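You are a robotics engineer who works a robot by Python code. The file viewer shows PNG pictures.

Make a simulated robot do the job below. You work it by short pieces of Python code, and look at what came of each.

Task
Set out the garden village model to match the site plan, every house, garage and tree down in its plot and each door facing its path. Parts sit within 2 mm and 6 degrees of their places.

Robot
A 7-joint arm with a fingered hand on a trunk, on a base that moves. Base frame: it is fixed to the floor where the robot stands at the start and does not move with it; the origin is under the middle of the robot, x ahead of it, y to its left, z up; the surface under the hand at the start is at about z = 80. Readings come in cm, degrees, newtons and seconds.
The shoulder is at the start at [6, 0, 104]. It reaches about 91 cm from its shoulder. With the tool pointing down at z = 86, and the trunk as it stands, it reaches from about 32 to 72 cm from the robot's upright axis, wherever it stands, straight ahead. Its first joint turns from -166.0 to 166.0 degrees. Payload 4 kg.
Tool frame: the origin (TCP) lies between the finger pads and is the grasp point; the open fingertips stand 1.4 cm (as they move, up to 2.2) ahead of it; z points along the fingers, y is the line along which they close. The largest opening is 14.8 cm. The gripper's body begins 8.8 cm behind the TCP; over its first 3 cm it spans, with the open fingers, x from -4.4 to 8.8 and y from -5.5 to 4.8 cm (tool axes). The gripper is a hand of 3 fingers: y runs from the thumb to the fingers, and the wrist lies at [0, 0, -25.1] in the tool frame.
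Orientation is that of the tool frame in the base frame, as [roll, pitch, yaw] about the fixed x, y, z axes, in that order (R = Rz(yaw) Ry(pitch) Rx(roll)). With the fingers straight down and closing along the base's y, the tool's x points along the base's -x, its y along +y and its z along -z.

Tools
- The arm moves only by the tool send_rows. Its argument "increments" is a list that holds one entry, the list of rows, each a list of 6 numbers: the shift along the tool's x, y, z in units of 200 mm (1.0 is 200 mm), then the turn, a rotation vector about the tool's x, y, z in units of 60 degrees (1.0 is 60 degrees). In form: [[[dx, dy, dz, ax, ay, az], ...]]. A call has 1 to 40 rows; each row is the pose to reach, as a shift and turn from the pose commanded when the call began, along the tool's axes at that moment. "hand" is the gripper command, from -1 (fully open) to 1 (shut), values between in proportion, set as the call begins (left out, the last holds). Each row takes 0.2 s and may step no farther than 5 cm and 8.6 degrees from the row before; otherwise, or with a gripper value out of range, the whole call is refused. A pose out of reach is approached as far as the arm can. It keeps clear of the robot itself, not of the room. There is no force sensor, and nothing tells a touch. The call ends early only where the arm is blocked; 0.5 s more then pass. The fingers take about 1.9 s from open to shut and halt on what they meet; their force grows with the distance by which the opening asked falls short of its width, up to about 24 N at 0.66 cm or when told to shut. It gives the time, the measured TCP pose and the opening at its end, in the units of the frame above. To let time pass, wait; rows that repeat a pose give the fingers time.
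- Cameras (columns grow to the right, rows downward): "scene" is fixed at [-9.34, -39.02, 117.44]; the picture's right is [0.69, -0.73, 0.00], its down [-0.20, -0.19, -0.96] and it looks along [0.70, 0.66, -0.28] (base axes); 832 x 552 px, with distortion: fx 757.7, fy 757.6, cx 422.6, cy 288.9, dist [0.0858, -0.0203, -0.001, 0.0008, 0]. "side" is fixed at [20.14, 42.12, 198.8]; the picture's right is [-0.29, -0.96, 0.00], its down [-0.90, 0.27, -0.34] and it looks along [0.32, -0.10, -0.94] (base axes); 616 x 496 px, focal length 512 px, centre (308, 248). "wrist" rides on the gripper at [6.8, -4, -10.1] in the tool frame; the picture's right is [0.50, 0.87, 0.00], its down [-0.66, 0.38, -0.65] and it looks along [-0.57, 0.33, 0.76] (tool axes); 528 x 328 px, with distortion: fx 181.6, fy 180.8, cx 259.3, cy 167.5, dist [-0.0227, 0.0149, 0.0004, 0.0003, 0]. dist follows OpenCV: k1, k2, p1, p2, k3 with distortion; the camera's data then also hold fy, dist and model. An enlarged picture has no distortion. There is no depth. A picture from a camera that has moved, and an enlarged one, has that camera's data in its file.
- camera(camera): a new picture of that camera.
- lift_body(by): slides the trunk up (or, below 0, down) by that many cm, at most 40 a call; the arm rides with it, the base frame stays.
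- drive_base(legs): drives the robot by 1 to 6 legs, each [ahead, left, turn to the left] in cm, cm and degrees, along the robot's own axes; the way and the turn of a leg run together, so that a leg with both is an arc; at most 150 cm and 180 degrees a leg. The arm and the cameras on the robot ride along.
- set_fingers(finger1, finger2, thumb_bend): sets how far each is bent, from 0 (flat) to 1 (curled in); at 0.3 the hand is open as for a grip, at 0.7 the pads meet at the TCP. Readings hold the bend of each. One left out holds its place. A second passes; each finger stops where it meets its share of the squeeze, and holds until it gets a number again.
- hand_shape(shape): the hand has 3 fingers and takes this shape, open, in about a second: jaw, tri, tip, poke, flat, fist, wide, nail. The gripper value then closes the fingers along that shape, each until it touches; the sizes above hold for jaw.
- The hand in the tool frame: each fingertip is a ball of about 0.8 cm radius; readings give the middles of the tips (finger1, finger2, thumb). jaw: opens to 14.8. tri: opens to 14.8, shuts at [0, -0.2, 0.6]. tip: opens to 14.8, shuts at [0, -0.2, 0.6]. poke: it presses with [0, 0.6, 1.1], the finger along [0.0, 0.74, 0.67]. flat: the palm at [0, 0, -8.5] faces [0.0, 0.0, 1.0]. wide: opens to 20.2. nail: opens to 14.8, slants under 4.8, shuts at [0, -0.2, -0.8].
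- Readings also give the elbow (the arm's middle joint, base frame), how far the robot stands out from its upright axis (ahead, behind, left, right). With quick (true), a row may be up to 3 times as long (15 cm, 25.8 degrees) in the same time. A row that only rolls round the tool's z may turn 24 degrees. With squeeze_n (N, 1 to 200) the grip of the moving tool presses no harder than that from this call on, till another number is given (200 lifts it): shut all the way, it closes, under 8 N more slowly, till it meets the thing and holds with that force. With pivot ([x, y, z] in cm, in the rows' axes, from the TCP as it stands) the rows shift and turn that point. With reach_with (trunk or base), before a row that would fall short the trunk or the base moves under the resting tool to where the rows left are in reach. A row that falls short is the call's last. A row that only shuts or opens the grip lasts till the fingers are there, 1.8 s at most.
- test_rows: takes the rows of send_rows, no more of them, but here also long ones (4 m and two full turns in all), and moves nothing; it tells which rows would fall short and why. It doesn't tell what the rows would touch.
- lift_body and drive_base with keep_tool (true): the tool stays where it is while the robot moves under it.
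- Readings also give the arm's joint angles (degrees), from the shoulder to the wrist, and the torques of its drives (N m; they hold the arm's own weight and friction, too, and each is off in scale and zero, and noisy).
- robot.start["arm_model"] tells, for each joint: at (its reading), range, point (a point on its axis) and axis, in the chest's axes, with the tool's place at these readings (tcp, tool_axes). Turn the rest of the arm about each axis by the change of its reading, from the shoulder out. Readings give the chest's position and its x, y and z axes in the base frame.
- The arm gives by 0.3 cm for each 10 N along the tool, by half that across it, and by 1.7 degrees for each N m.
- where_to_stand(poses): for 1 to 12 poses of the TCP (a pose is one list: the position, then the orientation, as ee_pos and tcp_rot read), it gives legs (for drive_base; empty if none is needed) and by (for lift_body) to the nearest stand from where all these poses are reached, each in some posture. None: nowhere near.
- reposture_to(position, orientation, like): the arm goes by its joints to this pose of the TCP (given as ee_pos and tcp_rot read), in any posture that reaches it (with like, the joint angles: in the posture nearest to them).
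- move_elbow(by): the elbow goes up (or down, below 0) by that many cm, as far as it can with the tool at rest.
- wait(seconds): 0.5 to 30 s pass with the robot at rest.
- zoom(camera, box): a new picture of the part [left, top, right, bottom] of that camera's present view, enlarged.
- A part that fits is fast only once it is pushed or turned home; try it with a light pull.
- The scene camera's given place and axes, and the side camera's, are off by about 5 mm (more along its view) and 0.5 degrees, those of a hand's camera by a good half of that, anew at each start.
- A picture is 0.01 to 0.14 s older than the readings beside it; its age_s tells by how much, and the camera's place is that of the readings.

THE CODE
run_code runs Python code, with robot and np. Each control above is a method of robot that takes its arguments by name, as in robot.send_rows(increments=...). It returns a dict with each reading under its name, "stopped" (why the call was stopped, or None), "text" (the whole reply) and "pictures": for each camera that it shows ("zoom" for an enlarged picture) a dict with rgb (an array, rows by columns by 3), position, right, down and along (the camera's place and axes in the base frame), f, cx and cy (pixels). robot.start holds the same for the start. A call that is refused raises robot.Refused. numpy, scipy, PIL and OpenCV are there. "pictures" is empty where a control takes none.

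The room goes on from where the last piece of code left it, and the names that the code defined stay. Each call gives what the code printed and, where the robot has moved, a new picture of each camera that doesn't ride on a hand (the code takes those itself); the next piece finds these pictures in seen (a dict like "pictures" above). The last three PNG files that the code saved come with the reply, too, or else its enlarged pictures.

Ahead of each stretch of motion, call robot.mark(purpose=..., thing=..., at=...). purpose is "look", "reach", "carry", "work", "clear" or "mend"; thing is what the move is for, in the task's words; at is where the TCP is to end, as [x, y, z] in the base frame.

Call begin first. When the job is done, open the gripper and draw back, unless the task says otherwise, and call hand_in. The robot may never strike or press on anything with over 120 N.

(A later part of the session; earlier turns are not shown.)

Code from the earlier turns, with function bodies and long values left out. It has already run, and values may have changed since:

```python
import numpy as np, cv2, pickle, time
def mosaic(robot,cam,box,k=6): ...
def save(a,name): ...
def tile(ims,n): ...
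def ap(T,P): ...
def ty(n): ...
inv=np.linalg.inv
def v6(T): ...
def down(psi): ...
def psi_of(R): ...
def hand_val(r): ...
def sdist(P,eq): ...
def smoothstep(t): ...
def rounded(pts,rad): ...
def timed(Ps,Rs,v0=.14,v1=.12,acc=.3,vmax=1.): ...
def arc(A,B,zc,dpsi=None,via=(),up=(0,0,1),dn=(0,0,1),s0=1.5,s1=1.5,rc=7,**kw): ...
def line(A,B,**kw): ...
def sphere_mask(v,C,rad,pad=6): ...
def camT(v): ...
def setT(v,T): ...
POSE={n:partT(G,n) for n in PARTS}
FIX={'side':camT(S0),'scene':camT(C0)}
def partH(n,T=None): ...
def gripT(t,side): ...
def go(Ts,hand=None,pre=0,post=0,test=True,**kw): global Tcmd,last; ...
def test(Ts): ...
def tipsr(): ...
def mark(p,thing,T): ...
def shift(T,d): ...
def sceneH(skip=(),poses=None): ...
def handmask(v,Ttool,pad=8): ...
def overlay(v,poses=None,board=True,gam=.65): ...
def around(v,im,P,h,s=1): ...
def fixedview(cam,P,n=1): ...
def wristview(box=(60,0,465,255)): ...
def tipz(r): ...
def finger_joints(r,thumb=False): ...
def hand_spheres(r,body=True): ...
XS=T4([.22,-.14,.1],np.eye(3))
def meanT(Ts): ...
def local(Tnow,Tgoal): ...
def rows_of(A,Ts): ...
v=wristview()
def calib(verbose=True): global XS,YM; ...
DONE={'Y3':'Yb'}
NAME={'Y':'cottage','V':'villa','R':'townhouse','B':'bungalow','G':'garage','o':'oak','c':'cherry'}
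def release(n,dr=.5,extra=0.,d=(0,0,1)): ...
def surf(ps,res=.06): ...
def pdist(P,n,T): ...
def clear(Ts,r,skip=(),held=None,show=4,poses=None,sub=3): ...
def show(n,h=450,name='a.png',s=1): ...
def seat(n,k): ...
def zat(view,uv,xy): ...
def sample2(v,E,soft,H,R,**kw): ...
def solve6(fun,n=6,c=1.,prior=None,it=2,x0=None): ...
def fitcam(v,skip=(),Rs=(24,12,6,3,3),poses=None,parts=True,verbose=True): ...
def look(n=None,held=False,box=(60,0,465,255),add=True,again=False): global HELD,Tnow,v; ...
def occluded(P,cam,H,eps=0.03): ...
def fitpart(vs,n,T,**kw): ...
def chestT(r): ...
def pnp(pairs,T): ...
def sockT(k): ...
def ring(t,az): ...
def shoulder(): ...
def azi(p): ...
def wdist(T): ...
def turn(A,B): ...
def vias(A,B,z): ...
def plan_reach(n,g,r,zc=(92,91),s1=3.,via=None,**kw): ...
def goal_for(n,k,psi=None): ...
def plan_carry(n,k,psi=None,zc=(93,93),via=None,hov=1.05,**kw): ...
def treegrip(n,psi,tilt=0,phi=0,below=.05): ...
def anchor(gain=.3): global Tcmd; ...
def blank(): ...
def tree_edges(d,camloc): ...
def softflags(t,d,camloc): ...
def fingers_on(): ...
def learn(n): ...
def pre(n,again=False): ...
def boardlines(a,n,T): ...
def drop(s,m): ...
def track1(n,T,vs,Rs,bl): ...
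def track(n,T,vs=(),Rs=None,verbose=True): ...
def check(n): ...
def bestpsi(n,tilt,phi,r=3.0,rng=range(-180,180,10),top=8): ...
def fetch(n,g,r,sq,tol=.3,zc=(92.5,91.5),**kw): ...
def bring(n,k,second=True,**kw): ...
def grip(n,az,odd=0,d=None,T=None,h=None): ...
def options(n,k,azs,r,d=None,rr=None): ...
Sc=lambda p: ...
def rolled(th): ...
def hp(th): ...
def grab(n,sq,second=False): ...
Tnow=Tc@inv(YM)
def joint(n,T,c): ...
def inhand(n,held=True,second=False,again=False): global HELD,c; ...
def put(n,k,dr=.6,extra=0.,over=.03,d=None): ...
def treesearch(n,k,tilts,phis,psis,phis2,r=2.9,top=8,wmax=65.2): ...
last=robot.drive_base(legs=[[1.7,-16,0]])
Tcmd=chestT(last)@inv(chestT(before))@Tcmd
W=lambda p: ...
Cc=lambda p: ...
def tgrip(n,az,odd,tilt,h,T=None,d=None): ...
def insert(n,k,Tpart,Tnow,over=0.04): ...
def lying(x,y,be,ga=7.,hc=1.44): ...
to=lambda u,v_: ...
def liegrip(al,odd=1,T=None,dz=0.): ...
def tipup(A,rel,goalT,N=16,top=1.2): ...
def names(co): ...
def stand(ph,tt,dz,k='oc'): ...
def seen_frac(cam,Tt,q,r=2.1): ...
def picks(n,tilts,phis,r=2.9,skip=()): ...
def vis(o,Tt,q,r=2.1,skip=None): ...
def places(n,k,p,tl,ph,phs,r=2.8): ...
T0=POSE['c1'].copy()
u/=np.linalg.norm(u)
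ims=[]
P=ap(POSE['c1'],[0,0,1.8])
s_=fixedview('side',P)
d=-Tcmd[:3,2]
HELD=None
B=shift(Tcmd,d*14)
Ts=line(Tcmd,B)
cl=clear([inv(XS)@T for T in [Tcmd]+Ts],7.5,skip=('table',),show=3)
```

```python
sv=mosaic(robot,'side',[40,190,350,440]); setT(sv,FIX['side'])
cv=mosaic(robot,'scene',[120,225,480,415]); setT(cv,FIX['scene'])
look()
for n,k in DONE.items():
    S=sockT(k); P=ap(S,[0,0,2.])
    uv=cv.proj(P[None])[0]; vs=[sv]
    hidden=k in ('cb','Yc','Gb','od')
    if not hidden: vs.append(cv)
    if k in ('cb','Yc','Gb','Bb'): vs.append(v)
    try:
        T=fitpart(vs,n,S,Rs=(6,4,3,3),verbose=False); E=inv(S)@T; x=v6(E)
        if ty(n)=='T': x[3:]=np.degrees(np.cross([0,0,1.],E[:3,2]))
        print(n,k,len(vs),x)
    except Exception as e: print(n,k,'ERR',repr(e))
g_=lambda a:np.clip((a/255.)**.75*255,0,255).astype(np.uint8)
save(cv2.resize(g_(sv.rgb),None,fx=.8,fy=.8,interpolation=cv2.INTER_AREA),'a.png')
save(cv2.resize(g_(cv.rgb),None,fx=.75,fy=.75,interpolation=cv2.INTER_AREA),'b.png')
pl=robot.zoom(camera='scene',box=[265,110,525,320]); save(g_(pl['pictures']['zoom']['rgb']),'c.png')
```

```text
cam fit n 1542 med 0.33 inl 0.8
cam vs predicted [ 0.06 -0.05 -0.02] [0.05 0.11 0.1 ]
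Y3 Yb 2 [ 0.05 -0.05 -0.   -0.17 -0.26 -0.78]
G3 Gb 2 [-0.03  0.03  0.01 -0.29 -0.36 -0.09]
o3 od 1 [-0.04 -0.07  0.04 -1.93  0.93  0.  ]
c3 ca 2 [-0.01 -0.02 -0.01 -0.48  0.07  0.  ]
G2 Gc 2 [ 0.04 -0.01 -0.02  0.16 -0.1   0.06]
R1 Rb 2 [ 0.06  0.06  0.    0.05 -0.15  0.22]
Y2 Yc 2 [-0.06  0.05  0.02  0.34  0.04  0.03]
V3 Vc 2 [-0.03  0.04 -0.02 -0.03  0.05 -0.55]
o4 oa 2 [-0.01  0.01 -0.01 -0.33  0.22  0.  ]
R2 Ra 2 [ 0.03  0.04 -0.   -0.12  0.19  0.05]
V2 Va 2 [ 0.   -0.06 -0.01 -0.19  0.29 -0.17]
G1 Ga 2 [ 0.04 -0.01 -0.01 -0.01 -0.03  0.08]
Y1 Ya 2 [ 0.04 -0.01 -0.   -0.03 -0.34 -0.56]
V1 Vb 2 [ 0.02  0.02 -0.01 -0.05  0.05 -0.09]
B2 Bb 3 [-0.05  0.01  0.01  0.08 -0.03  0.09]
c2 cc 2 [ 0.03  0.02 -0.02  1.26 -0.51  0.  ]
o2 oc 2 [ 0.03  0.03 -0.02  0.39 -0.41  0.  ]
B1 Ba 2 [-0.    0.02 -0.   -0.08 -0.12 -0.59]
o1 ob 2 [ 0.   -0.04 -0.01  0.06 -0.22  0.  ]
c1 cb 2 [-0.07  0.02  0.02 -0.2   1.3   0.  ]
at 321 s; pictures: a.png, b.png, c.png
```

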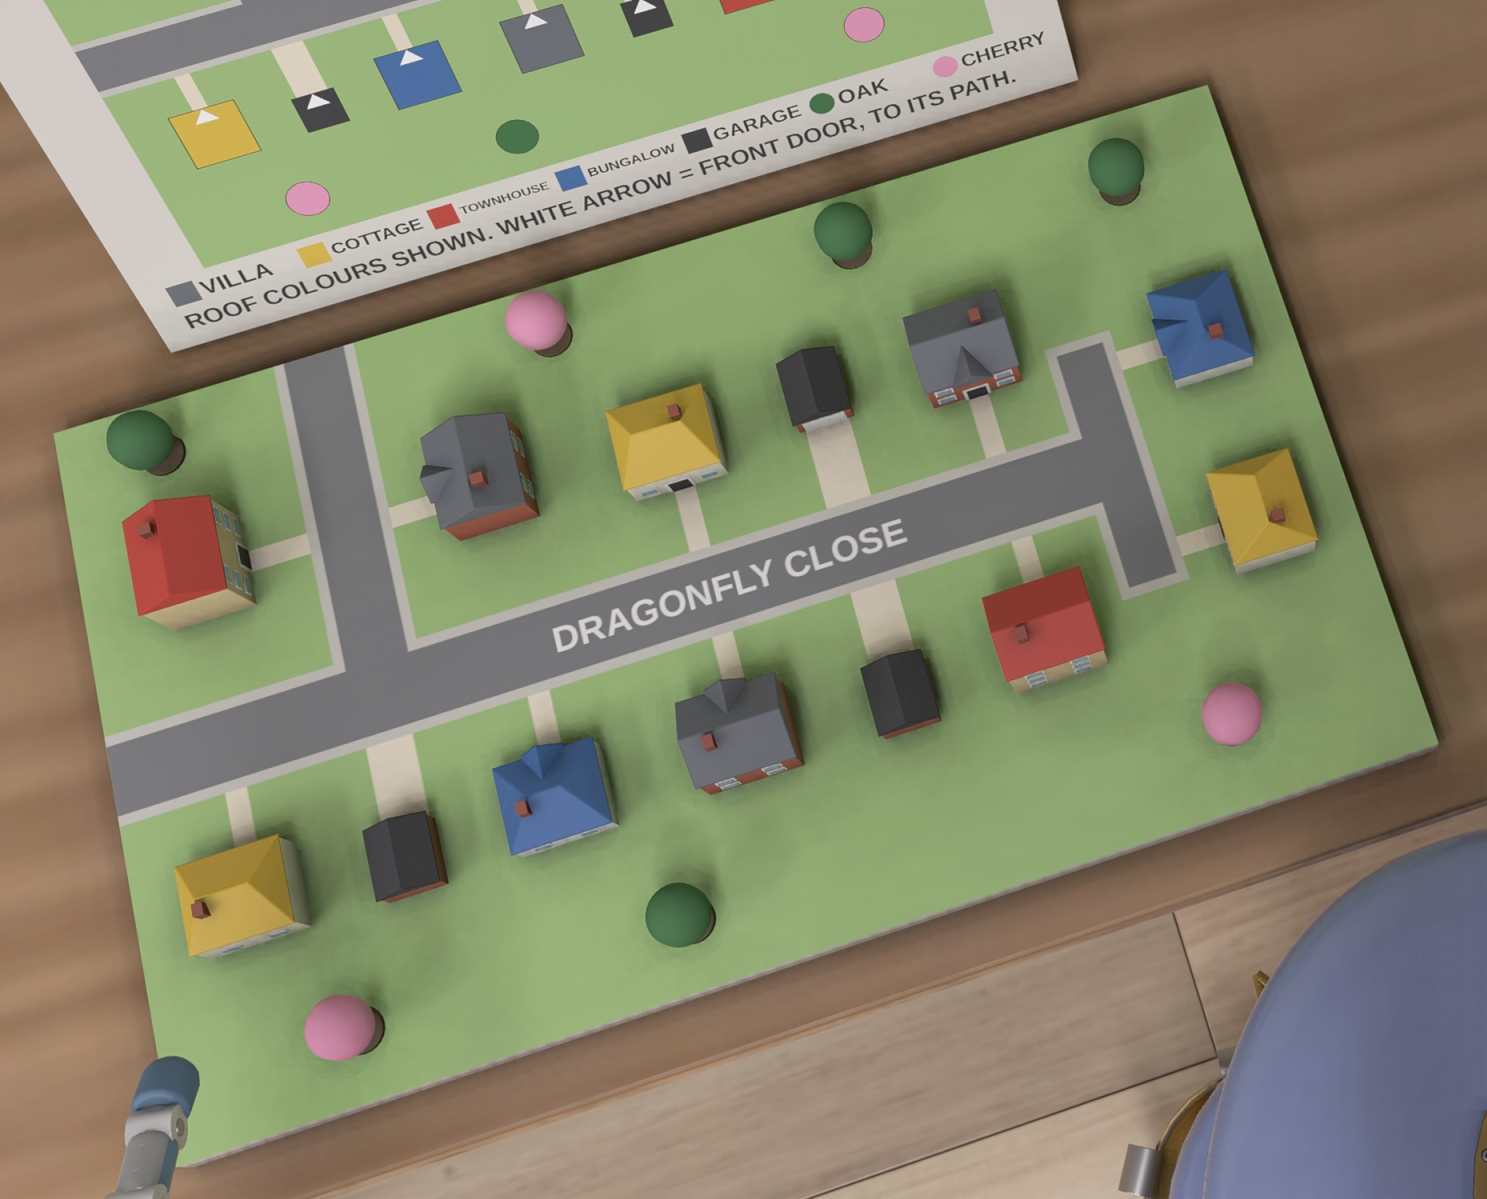

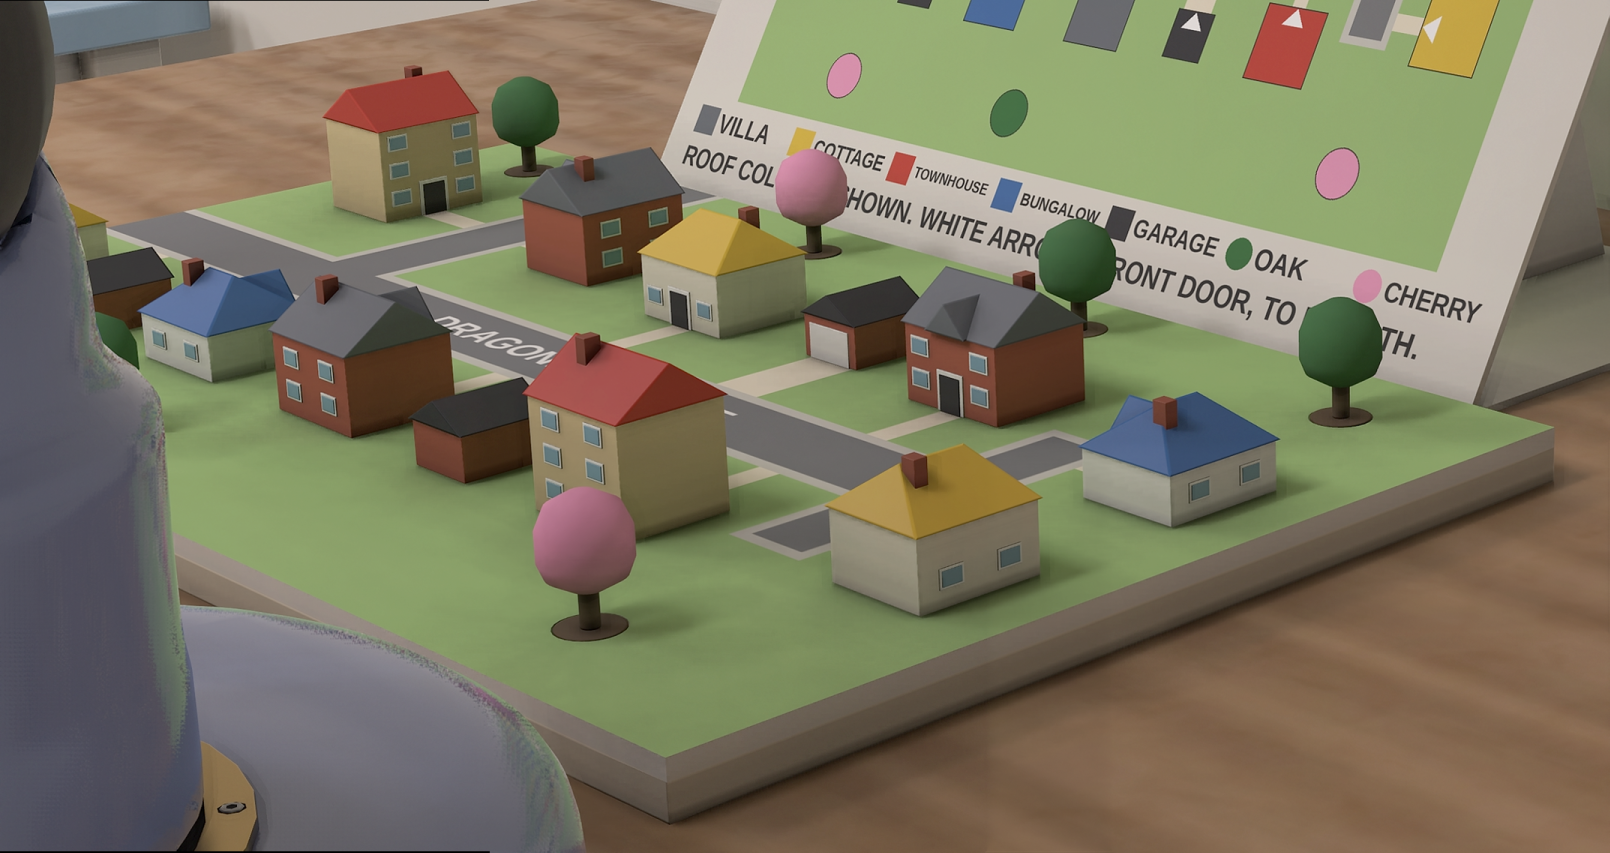

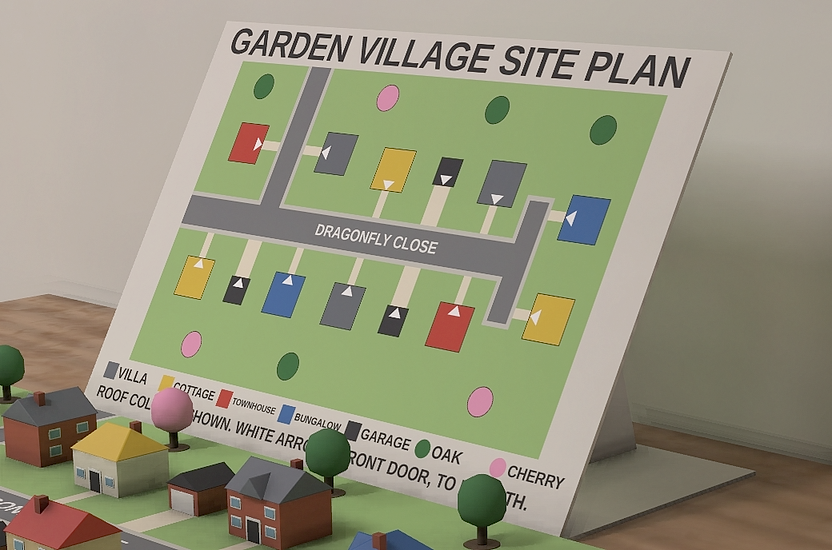

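Request:
hand_in()

```text
Handed in.
```

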